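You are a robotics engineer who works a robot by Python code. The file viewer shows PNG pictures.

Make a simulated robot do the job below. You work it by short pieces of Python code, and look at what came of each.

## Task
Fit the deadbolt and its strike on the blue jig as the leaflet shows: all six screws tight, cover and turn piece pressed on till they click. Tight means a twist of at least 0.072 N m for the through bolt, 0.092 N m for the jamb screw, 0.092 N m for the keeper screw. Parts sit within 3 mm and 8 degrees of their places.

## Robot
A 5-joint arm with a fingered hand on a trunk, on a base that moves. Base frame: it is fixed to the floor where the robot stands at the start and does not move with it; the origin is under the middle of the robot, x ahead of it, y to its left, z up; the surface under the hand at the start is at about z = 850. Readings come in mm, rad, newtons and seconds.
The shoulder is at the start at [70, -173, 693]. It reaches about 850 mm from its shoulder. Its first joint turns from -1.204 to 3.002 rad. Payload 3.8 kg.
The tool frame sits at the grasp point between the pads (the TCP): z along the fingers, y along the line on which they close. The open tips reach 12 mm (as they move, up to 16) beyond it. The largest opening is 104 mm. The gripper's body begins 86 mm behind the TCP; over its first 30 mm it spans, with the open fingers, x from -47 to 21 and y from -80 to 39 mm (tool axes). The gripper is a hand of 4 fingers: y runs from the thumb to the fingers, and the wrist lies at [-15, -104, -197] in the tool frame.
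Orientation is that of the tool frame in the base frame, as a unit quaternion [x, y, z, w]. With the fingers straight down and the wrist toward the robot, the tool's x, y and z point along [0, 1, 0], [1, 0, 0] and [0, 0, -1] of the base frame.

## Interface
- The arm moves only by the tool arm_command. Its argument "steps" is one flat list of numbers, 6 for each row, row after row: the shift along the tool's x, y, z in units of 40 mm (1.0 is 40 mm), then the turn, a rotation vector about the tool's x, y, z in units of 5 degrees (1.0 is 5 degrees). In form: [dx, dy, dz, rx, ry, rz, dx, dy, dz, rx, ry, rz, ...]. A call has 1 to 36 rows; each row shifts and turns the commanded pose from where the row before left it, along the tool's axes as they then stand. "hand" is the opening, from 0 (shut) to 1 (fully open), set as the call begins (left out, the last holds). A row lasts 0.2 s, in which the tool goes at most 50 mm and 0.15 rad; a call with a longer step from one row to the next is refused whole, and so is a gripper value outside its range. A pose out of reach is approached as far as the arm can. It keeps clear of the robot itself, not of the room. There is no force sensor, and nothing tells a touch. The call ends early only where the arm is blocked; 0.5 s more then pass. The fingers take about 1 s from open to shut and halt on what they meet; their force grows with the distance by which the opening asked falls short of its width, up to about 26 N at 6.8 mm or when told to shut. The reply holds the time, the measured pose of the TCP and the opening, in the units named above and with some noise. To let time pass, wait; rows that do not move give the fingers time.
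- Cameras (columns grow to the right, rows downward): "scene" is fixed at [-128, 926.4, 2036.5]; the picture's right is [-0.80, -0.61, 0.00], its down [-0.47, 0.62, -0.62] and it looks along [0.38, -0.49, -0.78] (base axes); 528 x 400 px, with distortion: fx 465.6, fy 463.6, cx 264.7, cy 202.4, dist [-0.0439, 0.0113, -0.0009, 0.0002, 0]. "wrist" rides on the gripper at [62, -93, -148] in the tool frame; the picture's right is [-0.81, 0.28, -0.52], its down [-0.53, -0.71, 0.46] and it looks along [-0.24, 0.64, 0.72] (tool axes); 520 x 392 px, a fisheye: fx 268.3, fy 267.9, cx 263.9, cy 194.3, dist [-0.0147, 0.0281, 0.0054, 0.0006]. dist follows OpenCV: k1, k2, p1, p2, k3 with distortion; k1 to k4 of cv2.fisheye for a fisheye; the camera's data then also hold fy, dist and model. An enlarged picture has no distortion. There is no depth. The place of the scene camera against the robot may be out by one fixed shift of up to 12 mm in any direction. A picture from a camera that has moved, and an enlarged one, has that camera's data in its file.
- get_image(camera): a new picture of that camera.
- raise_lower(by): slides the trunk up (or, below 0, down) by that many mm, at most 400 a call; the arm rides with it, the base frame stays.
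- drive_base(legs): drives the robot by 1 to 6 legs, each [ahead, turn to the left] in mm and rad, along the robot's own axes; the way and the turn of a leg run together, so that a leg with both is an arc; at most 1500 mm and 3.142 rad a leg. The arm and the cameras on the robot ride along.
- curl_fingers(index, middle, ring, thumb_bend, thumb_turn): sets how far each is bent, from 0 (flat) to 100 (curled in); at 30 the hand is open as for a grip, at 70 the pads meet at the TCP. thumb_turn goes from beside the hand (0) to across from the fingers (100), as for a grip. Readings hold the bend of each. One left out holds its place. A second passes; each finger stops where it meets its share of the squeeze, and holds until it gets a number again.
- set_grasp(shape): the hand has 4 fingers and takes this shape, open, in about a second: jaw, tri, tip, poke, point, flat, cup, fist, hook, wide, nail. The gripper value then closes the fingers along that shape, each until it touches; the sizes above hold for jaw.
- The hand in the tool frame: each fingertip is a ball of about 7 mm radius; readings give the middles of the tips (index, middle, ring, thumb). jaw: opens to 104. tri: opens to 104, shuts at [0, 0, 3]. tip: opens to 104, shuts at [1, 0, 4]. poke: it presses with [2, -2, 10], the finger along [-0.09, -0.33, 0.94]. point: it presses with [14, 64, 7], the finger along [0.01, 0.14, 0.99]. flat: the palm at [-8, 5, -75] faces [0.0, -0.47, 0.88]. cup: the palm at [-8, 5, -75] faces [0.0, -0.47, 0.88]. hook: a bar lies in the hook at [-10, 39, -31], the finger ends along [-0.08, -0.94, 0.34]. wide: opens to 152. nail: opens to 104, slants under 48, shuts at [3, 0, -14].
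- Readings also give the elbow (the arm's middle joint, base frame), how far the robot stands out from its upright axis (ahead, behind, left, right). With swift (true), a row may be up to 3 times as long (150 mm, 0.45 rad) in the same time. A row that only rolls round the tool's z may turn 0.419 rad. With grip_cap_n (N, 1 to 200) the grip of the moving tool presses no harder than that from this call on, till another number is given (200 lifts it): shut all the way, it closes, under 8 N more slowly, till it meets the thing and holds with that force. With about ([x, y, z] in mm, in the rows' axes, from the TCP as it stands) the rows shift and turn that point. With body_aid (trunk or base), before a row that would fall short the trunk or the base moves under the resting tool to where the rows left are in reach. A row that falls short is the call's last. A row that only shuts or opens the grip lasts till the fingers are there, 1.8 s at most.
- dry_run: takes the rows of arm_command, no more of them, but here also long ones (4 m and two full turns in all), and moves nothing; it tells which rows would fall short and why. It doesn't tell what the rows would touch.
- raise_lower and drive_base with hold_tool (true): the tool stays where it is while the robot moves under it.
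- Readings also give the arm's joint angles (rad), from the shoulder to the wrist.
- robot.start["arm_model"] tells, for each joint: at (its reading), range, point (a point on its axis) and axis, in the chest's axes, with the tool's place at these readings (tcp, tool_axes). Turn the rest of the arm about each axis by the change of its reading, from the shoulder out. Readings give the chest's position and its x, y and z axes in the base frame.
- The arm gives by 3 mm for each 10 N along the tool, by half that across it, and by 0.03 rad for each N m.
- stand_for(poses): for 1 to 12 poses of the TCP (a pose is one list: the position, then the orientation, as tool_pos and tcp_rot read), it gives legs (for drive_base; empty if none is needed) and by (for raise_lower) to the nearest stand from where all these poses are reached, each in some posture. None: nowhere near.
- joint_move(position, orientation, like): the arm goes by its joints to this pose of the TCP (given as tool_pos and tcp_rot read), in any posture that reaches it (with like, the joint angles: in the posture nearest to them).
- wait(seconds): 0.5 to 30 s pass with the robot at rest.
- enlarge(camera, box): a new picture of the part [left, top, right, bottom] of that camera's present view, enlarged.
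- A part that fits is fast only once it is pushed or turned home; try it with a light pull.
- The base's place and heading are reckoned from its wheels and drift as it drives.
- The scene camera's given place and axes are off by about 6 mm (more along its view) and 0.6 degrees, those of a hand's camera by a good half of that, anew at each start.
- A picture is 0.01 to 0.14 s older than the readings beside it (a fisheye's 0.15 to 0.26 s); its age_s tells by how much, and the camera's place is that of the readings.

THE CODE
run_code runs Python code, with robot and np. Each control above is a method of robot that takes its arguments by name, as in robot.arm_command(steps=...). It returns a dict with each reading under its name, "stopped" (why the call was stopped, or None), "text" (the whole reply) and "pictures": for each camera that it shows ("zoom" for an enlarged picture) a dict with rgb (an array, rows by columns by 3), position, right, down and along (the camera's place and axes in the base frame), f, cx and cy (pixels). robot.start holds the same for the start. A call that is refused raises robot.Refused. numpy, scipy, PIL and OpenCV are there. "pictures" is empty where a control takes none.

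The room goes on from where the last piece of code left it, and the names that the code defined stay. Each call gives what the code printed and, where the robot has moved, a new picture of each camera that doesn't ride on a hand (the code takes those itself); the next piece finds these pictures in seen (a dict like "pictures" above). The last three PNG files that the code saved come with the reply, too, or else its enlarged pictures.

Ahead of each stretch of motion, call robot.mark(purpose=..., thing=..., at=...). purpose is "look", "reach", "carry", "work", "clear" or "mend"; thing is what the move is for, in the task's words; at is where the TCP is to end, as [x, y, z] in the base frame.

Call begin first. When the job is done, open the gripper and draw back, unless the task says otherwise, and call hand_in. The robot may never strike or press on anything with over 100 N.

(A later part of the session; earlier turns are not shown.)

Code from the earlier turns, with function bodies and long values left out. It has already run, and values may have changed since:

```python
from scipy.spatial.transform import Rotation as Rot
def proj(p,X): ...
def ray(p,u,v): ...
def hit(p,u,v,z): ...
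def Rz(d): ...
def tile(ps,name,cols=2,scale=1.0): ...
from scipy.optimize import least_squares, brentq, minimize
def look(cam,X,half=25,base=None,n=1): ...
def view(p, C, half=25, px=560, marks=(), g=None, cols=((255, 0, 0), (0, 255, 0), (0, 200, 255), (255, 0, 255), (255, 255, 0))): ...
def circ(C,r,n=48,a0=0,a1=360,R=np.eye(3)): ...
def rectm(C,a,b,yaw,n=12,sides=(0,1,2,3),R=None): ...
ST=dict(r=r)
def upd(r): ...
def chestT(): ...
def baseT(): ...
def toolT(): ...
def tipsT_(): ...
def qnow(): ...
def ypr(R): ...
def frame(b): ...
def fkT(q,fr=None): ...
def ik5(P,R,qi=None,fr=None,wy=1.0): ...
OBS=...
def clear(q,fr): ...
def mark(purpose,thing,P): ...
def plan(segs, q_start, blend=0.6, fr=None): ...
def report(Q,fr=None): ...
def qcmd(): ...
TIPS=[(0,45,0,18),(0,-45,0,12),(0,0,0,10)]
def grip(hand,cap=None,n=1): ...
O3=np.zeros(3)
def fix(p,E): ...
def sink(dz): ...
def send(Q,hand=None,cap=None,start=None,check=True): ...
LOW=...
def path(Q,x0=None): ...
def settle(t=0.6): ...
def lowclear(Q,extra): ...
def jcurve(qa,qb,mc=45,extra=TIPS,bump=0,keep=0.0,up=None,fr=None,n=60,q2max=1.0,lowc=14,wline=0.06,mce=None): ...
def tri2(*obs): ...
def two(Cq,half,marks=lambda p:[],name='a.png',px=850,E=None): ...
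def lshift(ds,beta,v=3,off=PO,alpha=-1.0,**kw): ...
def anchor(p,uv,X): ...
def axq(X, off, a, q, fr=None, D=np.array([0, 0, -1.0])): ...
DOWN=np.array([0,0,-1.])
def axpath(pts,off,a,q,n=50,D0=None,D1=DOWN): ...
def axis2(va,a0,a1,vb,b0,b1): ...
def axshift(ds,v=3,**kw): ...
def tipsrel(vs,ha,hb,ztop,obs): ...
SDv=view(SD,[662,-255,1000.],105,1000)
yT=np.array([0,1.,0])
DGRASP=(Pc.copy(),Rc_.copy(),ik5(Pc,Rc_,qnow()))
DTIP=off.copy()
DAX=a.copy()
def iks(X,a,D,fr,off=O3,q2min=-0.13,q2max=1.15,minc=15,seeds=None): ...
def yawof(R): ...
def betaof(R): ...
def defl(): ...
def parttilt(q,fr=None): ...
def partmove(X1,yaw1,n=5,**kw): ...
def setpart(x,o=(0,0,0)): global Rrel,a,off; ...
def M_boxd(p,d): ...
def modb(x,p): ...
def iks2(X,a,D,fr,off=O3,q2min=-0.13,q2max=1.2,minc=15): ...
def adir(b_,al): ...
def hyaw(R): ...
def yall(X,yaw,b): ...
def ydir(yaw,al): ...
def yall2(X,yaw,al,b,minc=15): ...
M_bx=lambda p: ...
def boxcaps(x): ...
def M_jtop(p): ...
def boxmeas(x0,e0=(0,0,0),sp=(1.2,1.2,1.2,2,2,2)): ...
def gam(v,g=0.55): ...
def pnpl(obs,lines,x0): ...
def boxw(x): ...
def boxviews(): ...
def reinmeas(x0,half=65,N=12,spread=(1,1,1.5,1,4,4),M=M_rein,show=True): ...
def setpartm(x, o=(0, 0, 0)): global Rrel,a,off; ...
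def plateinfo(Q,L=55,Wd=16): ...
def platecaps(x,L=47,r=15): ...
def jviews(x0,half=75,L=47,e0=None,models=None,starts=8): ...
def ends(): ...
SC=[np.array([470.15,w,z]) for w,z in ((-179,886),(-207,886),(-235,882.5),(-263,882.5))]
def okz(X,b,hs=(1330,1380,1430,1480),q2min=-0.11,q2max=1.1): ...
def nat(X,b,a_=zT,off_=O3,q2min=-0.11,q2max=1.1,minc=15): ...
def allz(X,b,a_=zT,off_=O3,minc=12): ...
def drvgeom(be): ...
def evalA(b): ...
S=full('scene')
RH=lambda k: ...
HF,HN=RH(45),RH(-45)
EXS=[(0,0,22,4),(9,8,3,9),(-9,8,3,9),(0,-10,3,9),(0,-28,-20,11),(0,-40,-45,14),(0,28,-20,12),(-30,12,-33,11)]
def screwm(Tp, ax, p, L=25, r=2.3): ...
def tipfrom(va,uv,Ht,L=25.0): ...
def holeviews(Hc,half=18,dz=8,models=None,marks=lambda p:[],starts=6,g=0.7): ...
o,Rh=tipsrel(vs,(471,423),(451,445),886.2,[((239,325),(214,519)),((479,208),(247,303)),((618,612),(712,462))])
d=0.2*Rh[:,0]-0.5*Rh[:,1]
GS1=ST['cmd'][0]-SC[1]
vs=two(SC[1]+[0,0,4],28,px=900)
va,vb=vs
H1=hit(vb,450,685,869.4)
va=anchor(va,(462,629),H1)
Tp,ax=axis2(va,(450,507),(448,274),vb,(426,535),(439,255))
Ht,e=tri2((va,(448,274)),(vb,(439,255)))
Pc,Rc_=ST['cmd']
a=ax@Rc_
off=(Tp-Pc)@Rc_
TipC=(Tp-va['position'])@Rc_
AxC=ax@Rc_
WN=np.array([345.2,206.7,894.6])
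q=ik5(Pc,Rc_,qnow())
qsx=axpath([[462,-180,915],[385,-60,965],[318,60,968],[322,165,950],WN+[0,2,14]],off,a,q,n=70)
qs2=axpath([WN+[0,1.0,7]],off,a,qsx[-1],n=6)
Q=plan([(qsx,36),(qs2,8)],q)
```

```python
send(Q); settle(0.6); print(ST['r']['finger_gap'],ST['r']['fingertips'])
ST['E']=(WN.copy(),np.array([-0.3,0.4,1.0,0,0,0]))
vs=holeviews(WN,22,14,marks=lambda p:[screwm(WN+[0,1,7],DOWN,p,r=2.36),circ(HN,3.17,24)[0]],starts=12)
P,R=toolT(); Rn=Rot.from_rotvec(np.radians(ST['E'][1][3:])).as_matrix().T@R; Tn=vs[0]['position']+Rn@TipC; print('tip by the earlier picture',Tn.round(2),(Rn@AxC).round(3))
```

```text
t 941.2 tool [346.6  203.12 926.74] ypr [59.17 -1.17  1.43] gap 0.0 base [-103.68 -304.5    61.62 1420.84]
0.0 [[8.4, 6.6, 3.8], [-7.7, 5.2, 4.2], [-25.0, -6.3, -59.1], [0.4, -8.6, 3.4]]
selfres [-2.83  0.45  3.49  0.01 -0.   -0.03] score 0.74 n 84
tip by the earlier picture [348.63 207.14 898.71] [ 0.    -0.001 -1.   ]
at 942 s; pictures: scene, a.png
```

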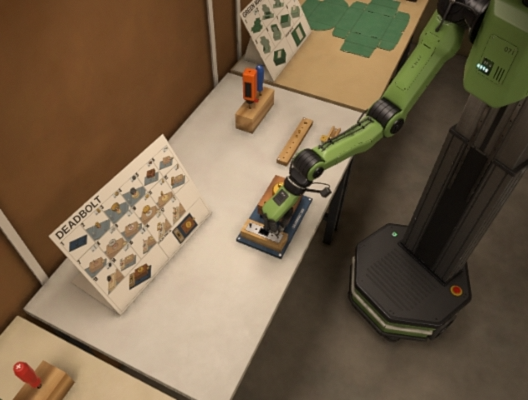

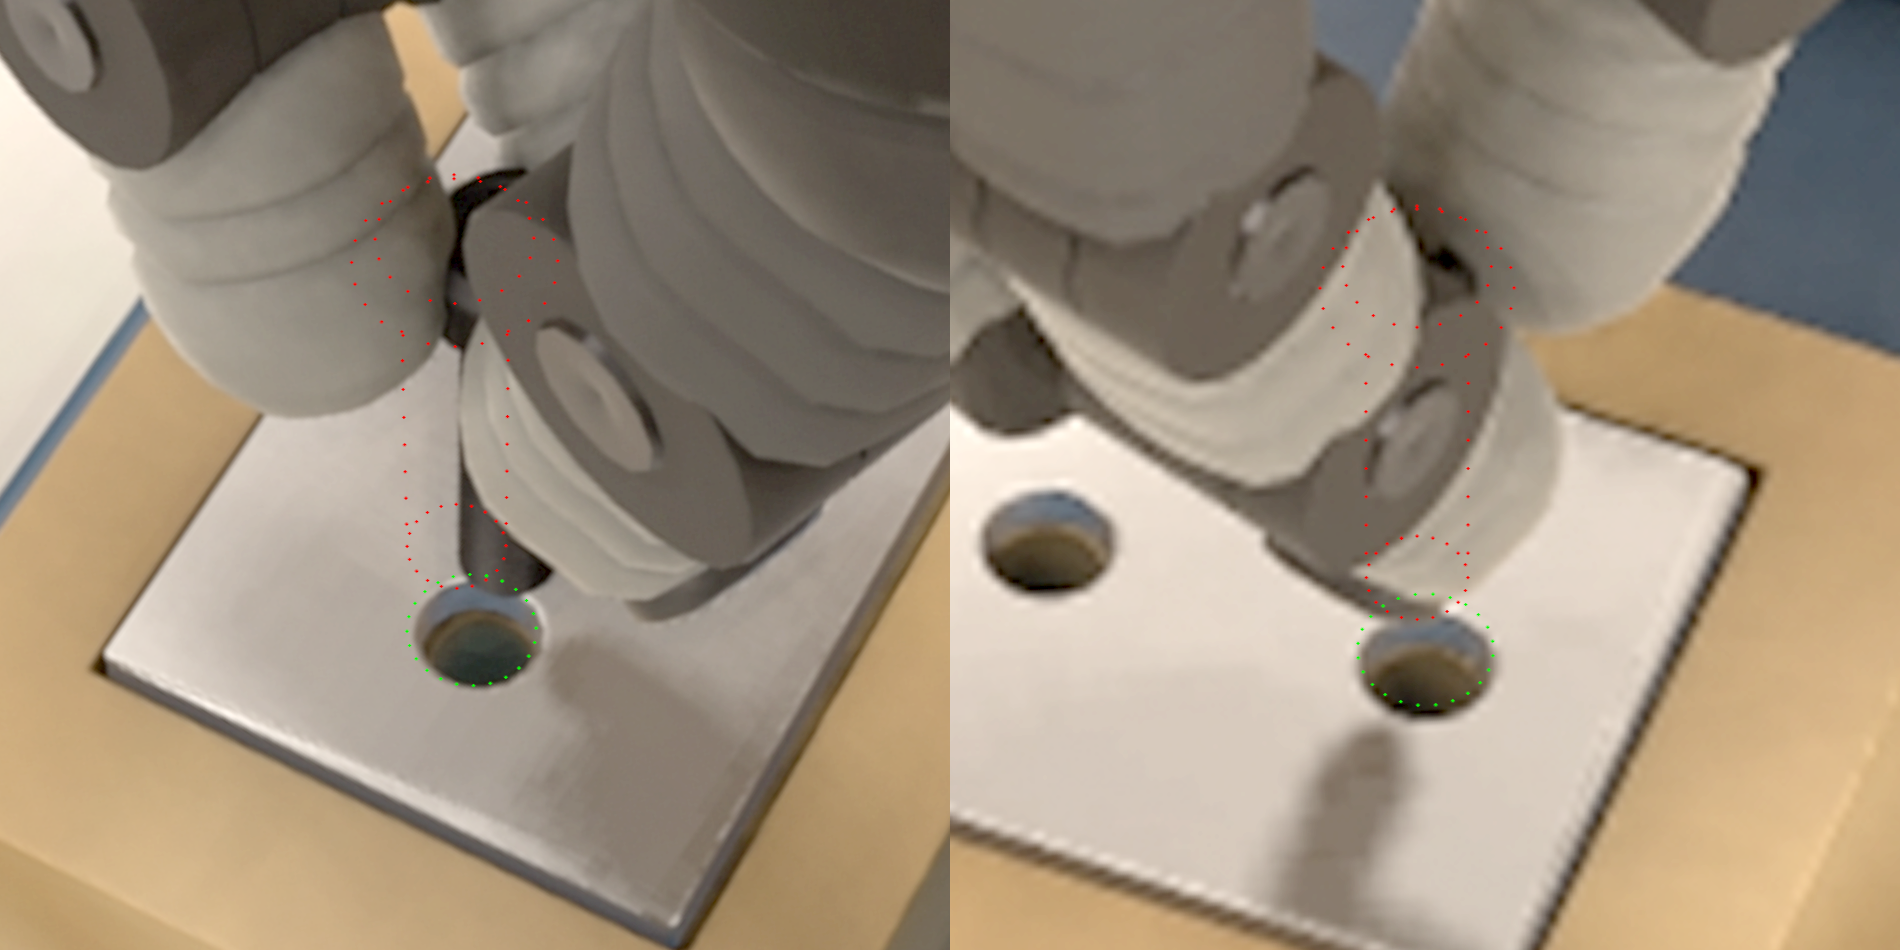

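```python
hubX,e=tri2((va,(94,132)),(vb,(209,258))); print('hub at rack',hubX.round(2),np.round(e,2)); HubC=(hubX-va['position'])@Rc_
def handfix(vs,hw,hs,zh,hub_s,Rn):
    # wrist camera's place: the hole seen by both cameras, the index joint seen by the scene camera
    va,vb=vs; Hh=hit(vb,*hs,zh); d=ray(va,*hw); s0=np.linalg.norm(Hh-va['position'])
    f=lambda s:proj(vb,Hh-s[0]*d+Rn@HubC)[0]-hub_s
    s=least_squares(f,[s0]); o=dict(va); o['position']=Hh-s.x[0]*d; print('hole',Hh.round(2),'range shift',(s.x[0]-s0).round(2),'res px',s.fun.round(1),'hub in wrist',proj(o,o['position']+Rn@HubC)[0].round())
    return o,Hh
wa,Hh=handfix(vs,(479,633),(477,660),894.6,(468,432),Rn)
Tn=wa['position']+Rn@TipC; print('tip',Tn.round(2),'in wrist',proj(wa,Tn)[0].round(),'head',proj(wa,Tn-25*Rn@AxC)[0].round(),'scene',proj(vs[1],Tn)[0].round())
print('shadow scene',hit(vs[1],422,765,894.6).round(2),hit(vs[1],372,900,894.6).round(2),'wrist',hit(wa,590,680,894.6).round(2))
```

```text
hub at rack [ 479.3 -189.   919. ] [0.01 0.01]
hole [344.81 207.39 894.6 ] range shift 4.5 res px [0.4 0.4] hub in wrist [36. 25.]
tip [346.26 207.02 902.68] in wrist [500. 529.] head [502. 226.] scene [451. 546.]
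shadow scene [345.03 213.85 894.6 ] [344.42 221.77 894.6 ] wrist [345.04 201.24 894.6 ]
at 942 s; pictures: none, as the robot has not moved
```

```python
Tw=hit(wa,510,552,902.4); print(Tw.round(2))
Tp=(Tw+np.array([345.4,207.2,902.4]))/2; Pc,Rc_=ST['cmd']; off=(Tp-Pc)@Rc_; WN=np.array([345.1,206.95,894.6]); d=WN-Tp; print(d)
axshift([[d[0]*0.8,d[1]*0.8,-3.0],[0,0,d[2]+3.0+1.0]],v=2); settle(0.5); defl()
ST['E']=(WN.copy(),np.array([-0.3,0.4,0.5,0,0,0]))
def plain(Hc,half,dz,marks=lambda p:[],g=0.7):
    ps2=look('scene',Hc+[0,0,dz],half*1.4,S,8); pw2=fix(look('wrist',Hc+ST['E'][1][:3]+[0,0,dz],half*1.4,None,4),ST['E'])
    vs=[gam(view(p,Hc+[0,0,dz],half,950,marks=marks(p)),g) for p in (pw2,ps2)]; tile(vs,'a.png',2); return vs
vs=plain(WN,20,11)
```

```text
[345.47 206.04 902.4 ]
[-0.333  0.329 -7.8  ]
t 943.0 tool [345.75 202.98 919.14] ypr [59.05 -1.31  1.37] gap 0.0 base [-103.62 -304.2    61.62 1420.84]
cmd [345.4  203.5  919.67] defl [ 0.57 -0.46 -0.43] tips [[8.4, 6.6, 3.8], [-7.7, 5.2, 4.2], [-25.0, -6.3, -59.1], [0.4, -8.6, 3.4]] [69.0, 71.0, 98.0, 70.0, 100.0]
at 943 s; pictures: scene, a.png
```

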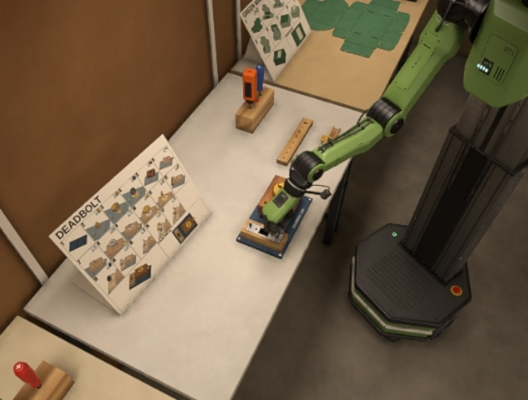

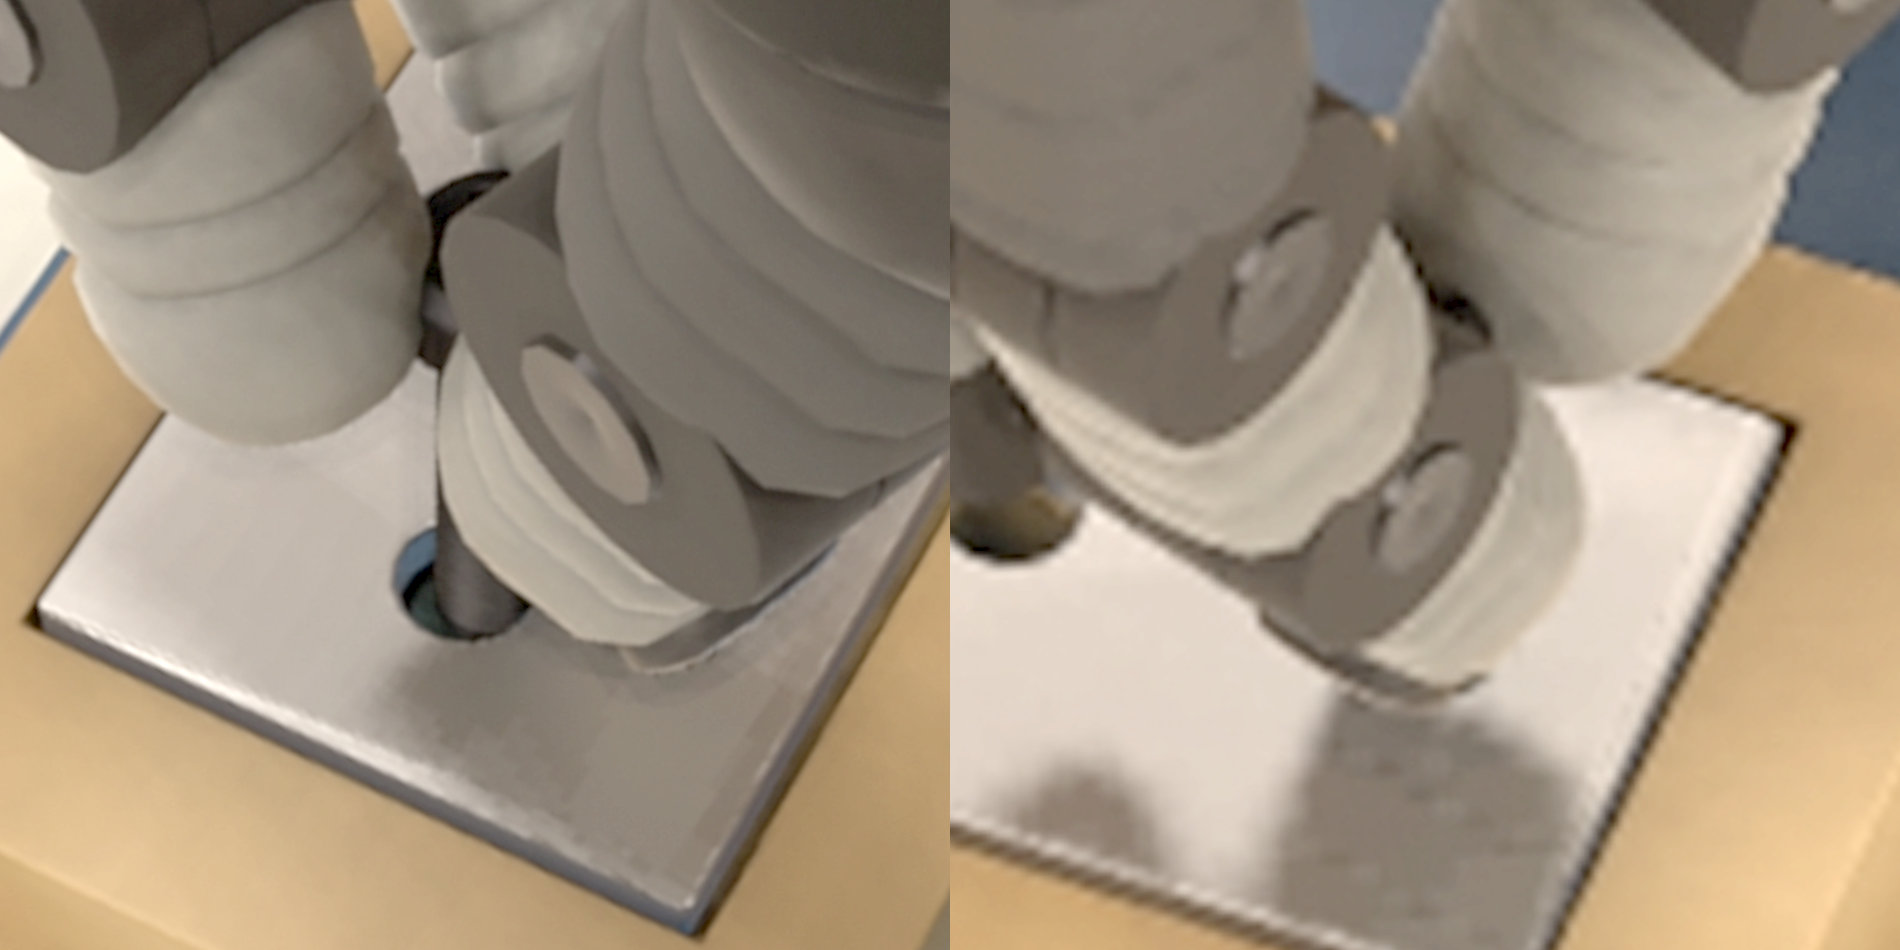

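```python
axshift([[0.2,0.85,-0.3],[0,0,-4.7]],v=1.3); settle(0.5); defl()
vs=plain(WN,20,11)
```

```text
t 944.9 tool [345.38 204.17 914.34] ypr [59.17 -1.32  1.37] gap 0.0 base [-103.72 -304.18   61.62 1420.84]
cmd [345.6  204.35 914.67] defl [-0.01 -0.12 -0.13] tips [[8.4, 6.6, 3.8], [-7.7, 5.2, 4.2], [-25.0, -6.3, -59.1], [-0.7, -6.7, 3.4]] [69.0, 71.0, 98.0, 70.0, 100.0]
at 945 s; pictures: scene, a.png
```

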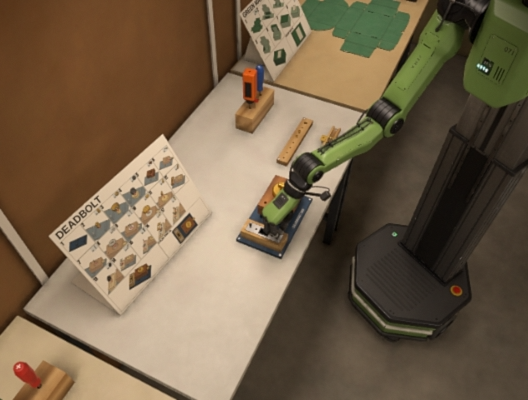

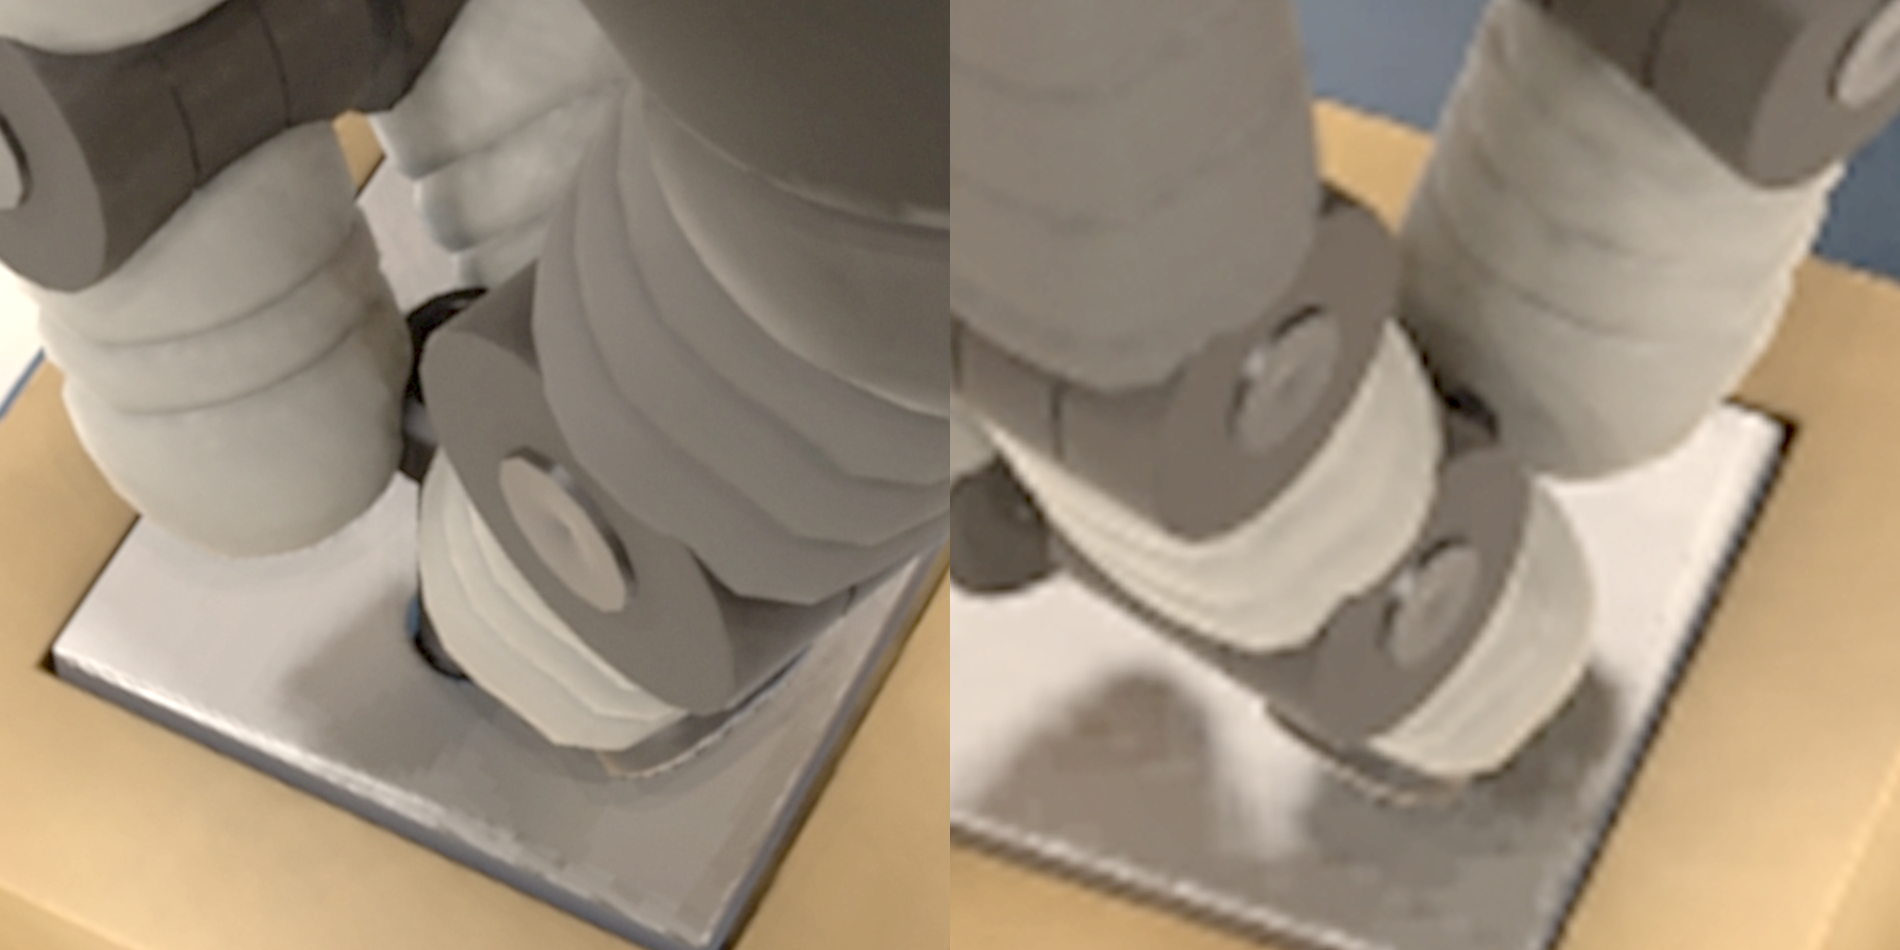

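```python
mark('clear','jamb screw',ST['cmd'][0]+[0,0,30])
grip(7/104,n=2); settle(0.6); print(ST['r']['fingertips'])
vs=plain(WN,20,11)
```

```text
t 946.8 tool [345.69 204.21 914.64] ypr [59.17 -1.32  1.37] gap 7.4 base [-103.62 -304.2    61.62 1420.84]
[[8.7, 10.4, 3.5], [-8.0, 9.8, 4.3], [-25.5, -7.2, -55.6], [-0.4, -11.3, 2.3]] [66.0, 68.0, 95.0, 66.0, 100.0]
[[8.7, 10.4, 3.5], [-8.0, 9.8, 4.3], [-25.5, -7.2, -55.6], [-0.4, -11.3, 2.3]]
at 947 s; pictures: scene, a.png
```

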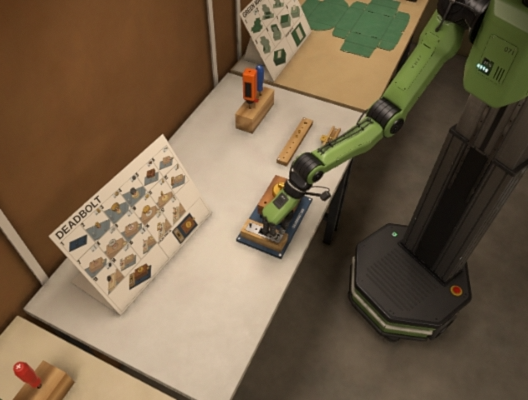

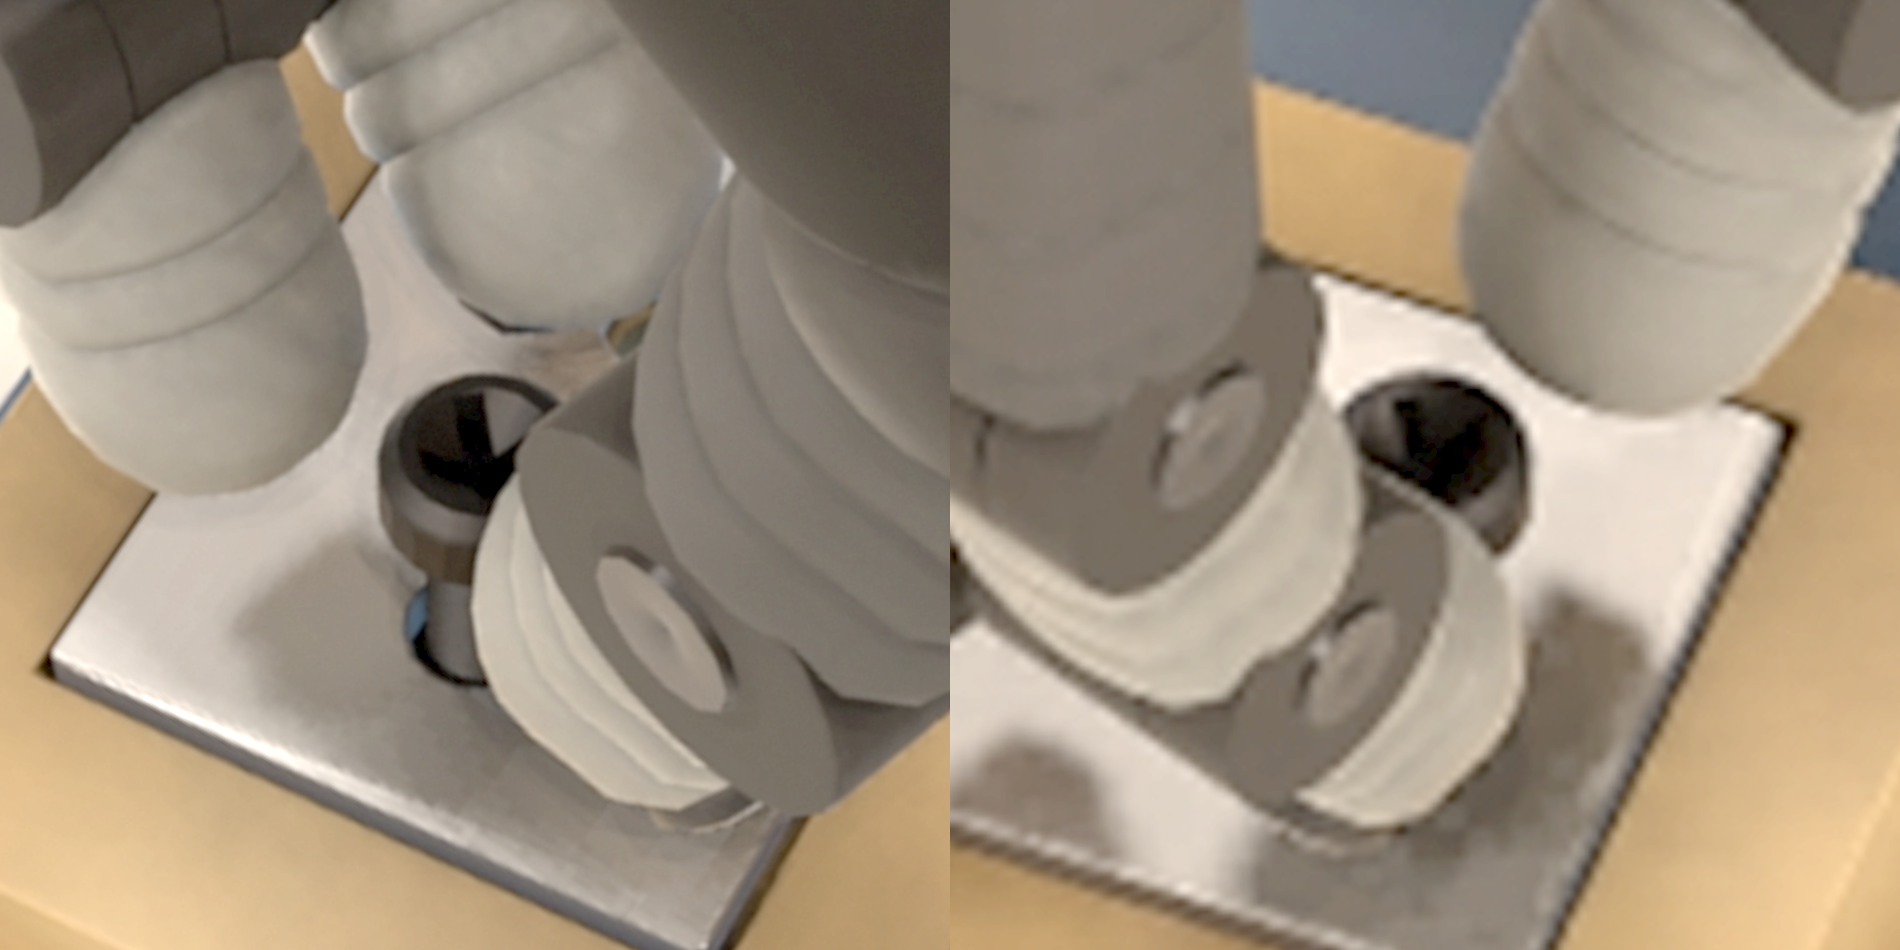

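```python
p3=look('scene',[663,-255,1010],95,S,8); SD2=view(p3,[663,-255,1005],95,1000); tile([SD2,SDv],'a.png',2,0.95)
print(DGRASP[0],ypr(DGRASP[1]),DGRASP[2],DTIP,DAX)
```

```text
[ 665.6   -243.404 1035.284] [ -0.     -0.    -21.808] [ 0.143  0.717  1.557 -1.512  0.706] [ 59.191   1.    170.595] [0.381 0.    0.925]
at 947 s; pictures: a.png
```

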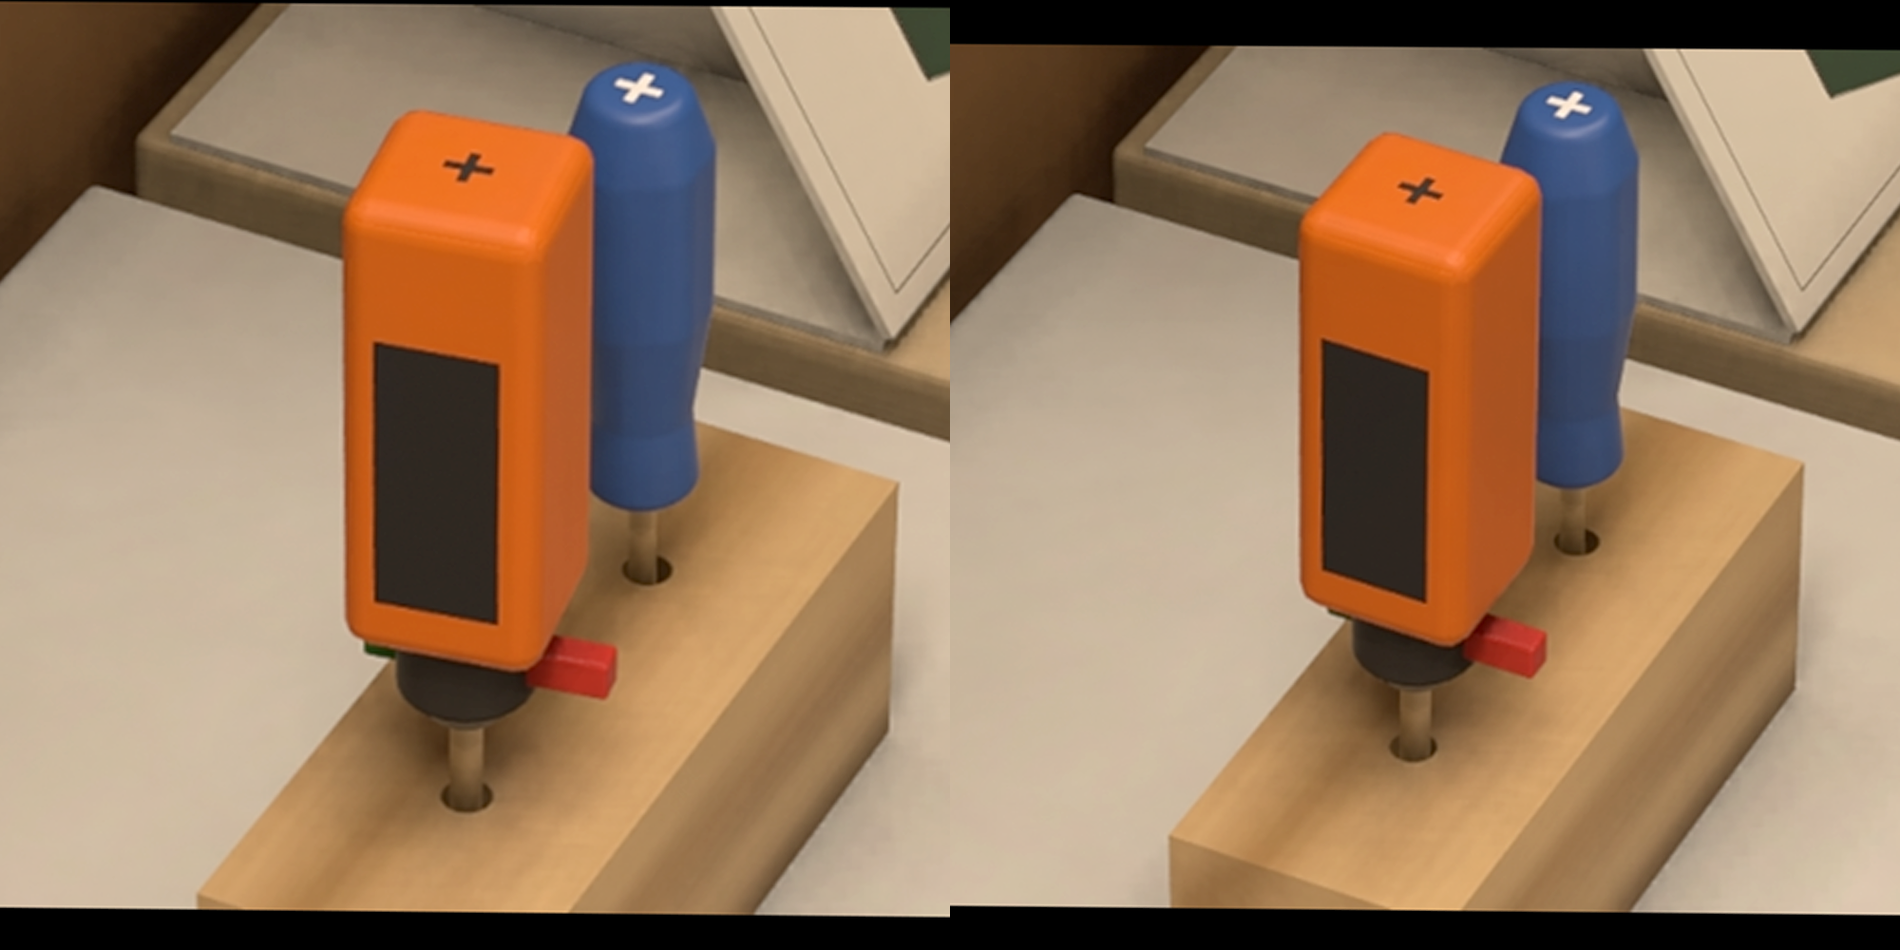

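```python
A1=hit(SD2,393.7,361,1045); B1=hit(SD2,525.3,385.3,1045); YD=np.degrees(np.arctan2(*(A1-B1)[1::-1])); print('yaw',YD,'top',hit(SD2,492.6,175.8,1076),'hole',hit(SD2,491.6,838,920))
OB0=dict(OBS); OBS.pop('drv'); OBS.pop('tab'); b0=baseT()
GP=np.array([665.5,-255.8,1035.])
for h in (1390,1420,1450,1480):
    b=np.r_[b0[:3],h]; fr=frame(b)
    s=iks(GP,yT,Rz(YD)[:,0],fr,off=np.array([-10.,0,0]),minc=8,seeds=[np.array([0.3,0.7,1.5,-1.0,0.5])])
    if not s: print(h,'none'); continue
    be=betaof(fkT(s[0],fr)[1]); aD,og=drvgeom(be); tip=og+180*aD; print(h,'beta',round(be,1),s[0].round(2))
    for nm,X in (('near',[345.2,206.8,893]),('far',[435.2,206.8,893]),('far up',[435.2,206.8,975]),('stand up',[665.3,-255.8,935])):
        q_=axq(np.array(X,float),tip,aD,np.array([0.6,0.0,1.3,-1.3,-0.5]) if 'st' not in nm else s[0],fr); P,R=fkT(q_,fr); print('    ',nm,q_.round(2),round(yawof(R)),np.linalg.norm(P+R@tip-X).round(1),clear(q_,fr))
OBS.update(OB0)
```

```text
yaw 9.691183192659638 top [ 666.911 -259.884 1076.   ] hole [ 665.227 -255.969  920.   ]
1390 beta -35.3 [ 0.26  0.88  1.33 -1.5   0.5 ]
     near [ 0.5  -0.08  1.66 -1.31 -0.96] 105 0.0 (232, 'table')
     far [ 0.63  0.06  1.43 -1.21 -0.8 ] 95 0.0 (211, 'leaflet2')
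     far up [ 0.75  0.06  1.53 -1.42 -0.81] 94 0.0 (232, 'leaflet')
     stand up [ 0.42  0.93  1.39 -1.74  0.44] 3 0.0 (152, 'blue')
1420 beta -33.3 [ 0.24  0.85  1.28 -1.41  0.54]
     near [ 0.48 -0.08  1.6  -1.24 -0.92] 103 0.0 (256, 'table')
     far [ 0.61  0.06  1.36 -1.14 -0.76] 93 0.0 (210, 'leaflet2')
     far up [ 0.72  0.06  1.48 -1.36 -0.76] 93 0.0 (229, 'leaflet')
     stand up [ 0.4   0.9   1.34 -1.68  0.51] 1 0.0 (151, 'blue')
1450 beta -31.0 [ 0.23  0.82  1.21 -1.32  0.57]
     near [ 0.47 -0.07  1.53 -1.18 -0.87] 101 0.0 (263, 'table')
     far [ 0.61  0.06  1.28 -1.07 -0.72] 91 0.0 (207, 'leaflet')
     far up [ 0.69  0.07  1.43 -1.31 -0.72] 91 0.0 (226, 'leaflet')
     stand up [ 0.38  0.88  1.28 -1.62  0.58] -1 0.0 (150, 'blue')
1480 beta -28.6 [ 0.23  0.79  1.13 -1.23  0.6 ]
     near [ 0.46 -0.07  1.44 -1.11 -0.82] 99 0.0 (264, 'table')
     far [ 0.61  0.06  1.19 -1.   -0.67] 89 0.0 (203, 'leaflet')
     far up [ 0.67  0.07  1.36 -1.25 -0.66] 89 0.0 (222, 'leaflet')
     stand up [ 0.37  0.85  1.21 -1.56  0.65] -3 0.0 (148, 'blue')
at 947 s; pictures: none, as the robot has not moved
```

```python
LOW['sN']=([340,201,850.],[351,213,910])
sink(baseT()[3]-1480); ps=look('scene',[390.3,206.8,900],75,S,6); VS0=view(ps,[390.3,206.8,900],68,900)
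mark('reach','power driver',[665,-243,1035]); upd(robot.set_grasp(shape='jaw'))
q=qcmd(); fr=chestT(); vD=Rz(YD)[:,0]; wD=Rz(YD)[:,1]
OB0=dict(OBS); OBS.pop('drv'); OBS.pop('tab')
qg=iks(GP,yT,vD,fr,off=np.array([-10.,0,0]),minc=8,seeds=[np.array([0.23,0.79,1.13,-1.23,0.6])])[0]; OBS.update(OB0)
BG=betaof(fkT(qg)[1]); aD,offG=drvgeom(BG); qg=axq(GP,offG,yT,qg,D=vD); BG=betaof(fkT(qg)[1]); aD,offG=drvgeom(BG); print(BG,offG,fkT(qg)[0])
qp=axq(GP+52*wD+[0,0,38],offG,yT,qg,D=vD); print(qp.round(2),fkT(qp)[0],clear(qp,fr),betaof(fkT(qp)[1]))
qsx=jcurve(q,qp,bump=25); Q=plan([(qsx,42)],q); report(Q); path(Q); print([lowclear([q_],TIPS) for q_ in Q]); tile([VS0],'a.png',1)
```

```text
t 948.7 tool [346.01 203.74 973.64] ypr [59.05 -1.31  1.37] gap 8.0 base [-102.44 -304.95   61.62 1479.54]
-28.86399772979861 [-8.758 -0.     4.827] [ 663.817 -245.943 1034.955]
[ 0.33  0.77  1.24 -1.38  0.57] [ 655.066 -194.701 1073.573] (69, 'drv') -25.578790589559183
rows 15 clear (69, 'drv') end [ 655.1 -194.7 1073.6] [  9.69   4.16 -24.38] [ 0.33  0.77  1.24 -1.38  0.57]
[[ 353.8  199.2  977.8   58.5   -1.2    0.8    0. ]
 [ 370.8  182.3  986.5   56.5   -1.2   -1.     0. ]
 [ 394.   157.2  998.1   53.6   -1.1   -3.4    0.1]
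 [ 419.8  127.2 1010.4   50.    -0.8   -6.     0.2]
 [ 445.2   96.  1021.6   46.2   -0.5   -8.5    0.2]
 [ 470.1   64.1 1031.8   42.3   -0.2  -11.     0.3]
 [ 494.9   31.7 1040.9   38.1    0.2  -13.2    0.3]
 [ 519.5   -1.  1049.1   33.9    0.7  -15.3    0.4]
 [ 544.   -34.1 1056.3   29.5    1.2  -17.3    0.5]
 [ 568.4  -67.4 1062.3   25.1    1.7  -19.1    0.5]
 [ 592.6 -101.1 1067.2   20.8    2.3  -20.8    0.6]
 [ 616.2 -134.9 1070.7   16.6    2.9  -22.2    0.7]
 [ 636.2 -164.8 1072.7   13.     3.5  -23.4    0.7]
 [ 649.9 -186.3 1073.6   10.6    4.   -24.1    0.8]
 [ 655.1 -194.7 1073.6    9.7    4.2  -24.4    0.8]]
[33.0, 32.8, 24.0, 34.4, 46.7, 58.7, 80.6, 110.0, 142.7, 173.0, 196.7, 196.8, 201.3, 206.8, 209.1]
at 952 s; pictures: scene, a.png
```

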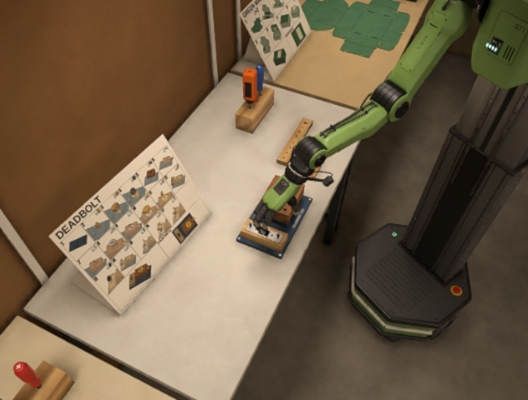

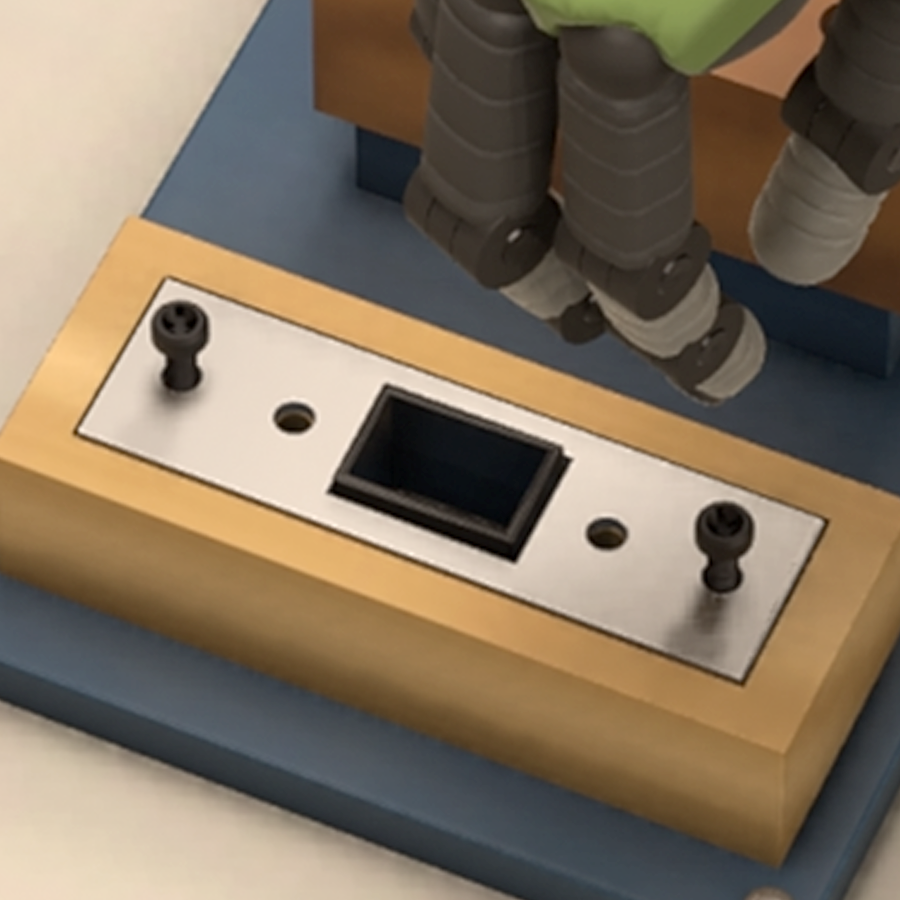

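```python
qsx=jcurve(q,qp,bump=35,lowc=32); Q=plan([(qsx,44)],q); report(Q); print([lowclear([q_],TIPS) for q_ in Q])
send(Q,hand=72/104,cap=200); settle(0.5); print(ST['r']['fingertips'],tipsT_().round(1))
ST['E']=(GP.copy(),np.zeros(6))
pw=look('wrist',np.array([662,-250,1010.]),95,None,2); vw=view(pw,[662,-250,1010],90,900,marks=[circ([665.2,-256,920],5.5,24)[0],rectm([665.2,-256,1076],42,42,YD,8)[0],rectm([665.2,-256,968],42,42,YD,8)[0]])
ps=look('scene',np.array([662,-245,1030.]),95,S,4); vsn=view(ps,[662,-245,1030],90,900,marks=[tipsT_(),rectm([665.2,-256,1076],42,42,YD,8)[0],rectm([665.2,-256,968],42,42,YD,8)[0]]); tile([vw,vsn],'a.png',2)
```

```text
rows 15 clear (69, 'drv') end [ 655.1 -194.7 1073.6] [  9.69   4.16 -24.38] [ 0.33  0.77  1.24 -1.38  0.57]
[34.3, 37.2, 31.3, 42.3, 55.5, 68.3, 87.9, 115.7, 147.4, 178.6, 202.0, 200.8, 203.6, 207.5, 209.1]
t 958.0 tool [ 653.67 -195.85 1073.74] ypr [  9.55   4.3  -24.32] gap 70.4 base [-102.21 -305.3    61.62 1479.44]
[[5.8, 41.7, 4.0], [-10.5, 43.8, 3.4], [-27.2, 44.2, -0.2], [0.3, -43.0, 3.3]] [[ 694.  -185.7 1068. ]
 [ 698.4 -199.5 1075.6]
 [ 701.  -212.8 1086.1]
 [ 611.2 -204.3 1070.7]]
at 959 s; pictures: scene, a.png
```

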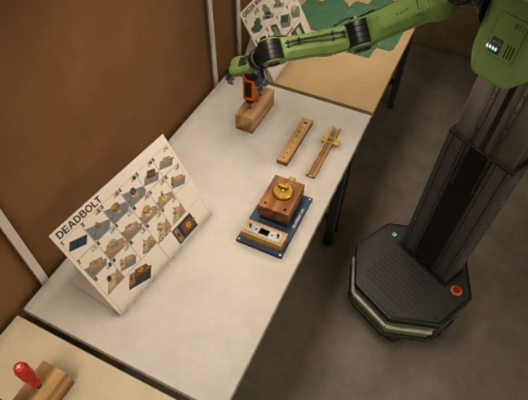

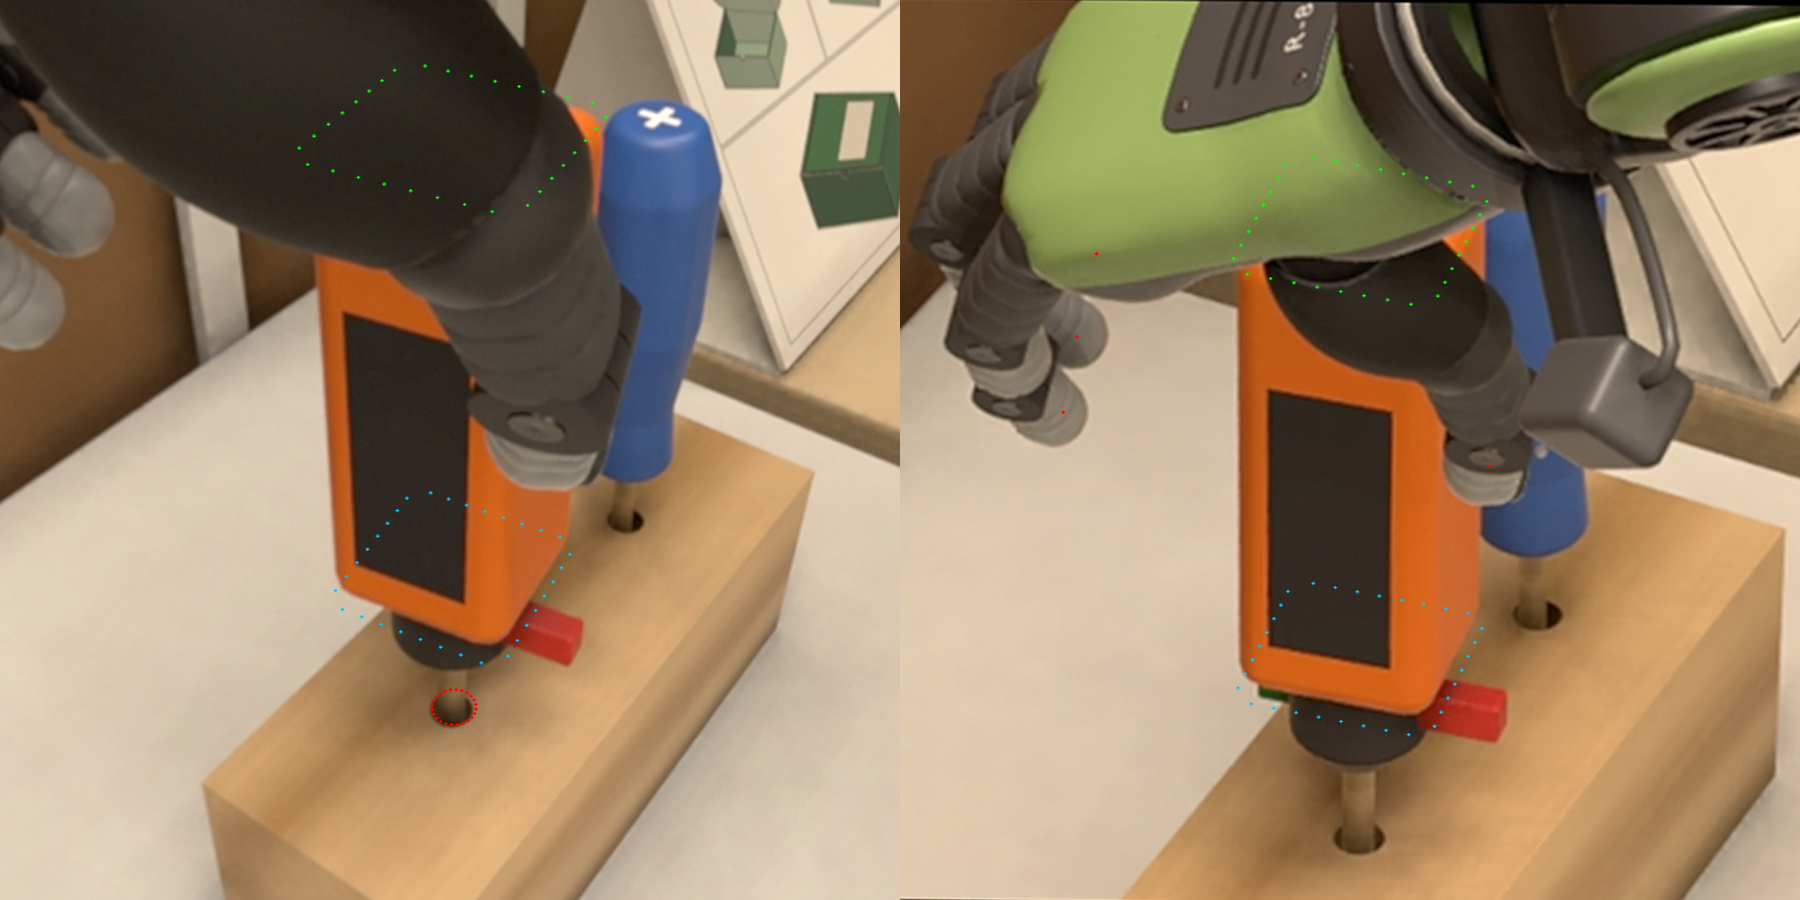

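```python
GP=np.array([665.8,-255.3,1035.])
q=ik5(*ST['cmd'],qnow()); qsx=axpath([GP+22*wD+[0,0,13],GP],offG,yT,q,n=20,D1=vD); Q=plan([(qsx,18)],q); report(Q)
send(Q,hand=60/104); settle(0.5); defl(); T=tipsT_(); print(((T-[665.2,-256,0])@Rz(YD)).round(1))
pw=look('wrist',np.array([662,-255,1010.]),85,None,2); vw=view(pw,[662,-255,1005],85,900,marks=[circ([665.2,-256,920],5.5,24)[0],T])
ps=look('scene',np.array([662,-255,1020.]),85,S,4); tile([vw,view(ps,[662,-255,1020],80,900,marks=[T])],'a.png',2)
```

```text
rows 5 clear (9, 'drv') end [ 664.1 -245.4 1035. ] [  9.69   4.64 -27.19] [ 0.23  0.8   1.15 -1.25  0.6 ]
t 960.0 tool [ 663.25 -246.59 1034.24] ypr [  9.44   4.6  -27.08] gap 59.5 base [-102.21 -305.3    61.62 1479.44]
cmd [ 664.12 -245.44 1035.02] defl [-0.77 -1.17 -0.67] tips [[6.0, 36.7, 3.3], [-11.5, 37.4, 4.2], [-27.3, 37.7, -0.4], [0.2, -37.9, 2.3]] [47.0, 47.0, 46.0, 47.0, 100.0]
[[  36.5   13.1 1028.7]
 [  37.1   -2.7 1036.3]
 [  37.3  -14.3 1047.9]
 [ -38.1    8.8 1032.1]]
at 960 s; pictures: scene, a.png
```

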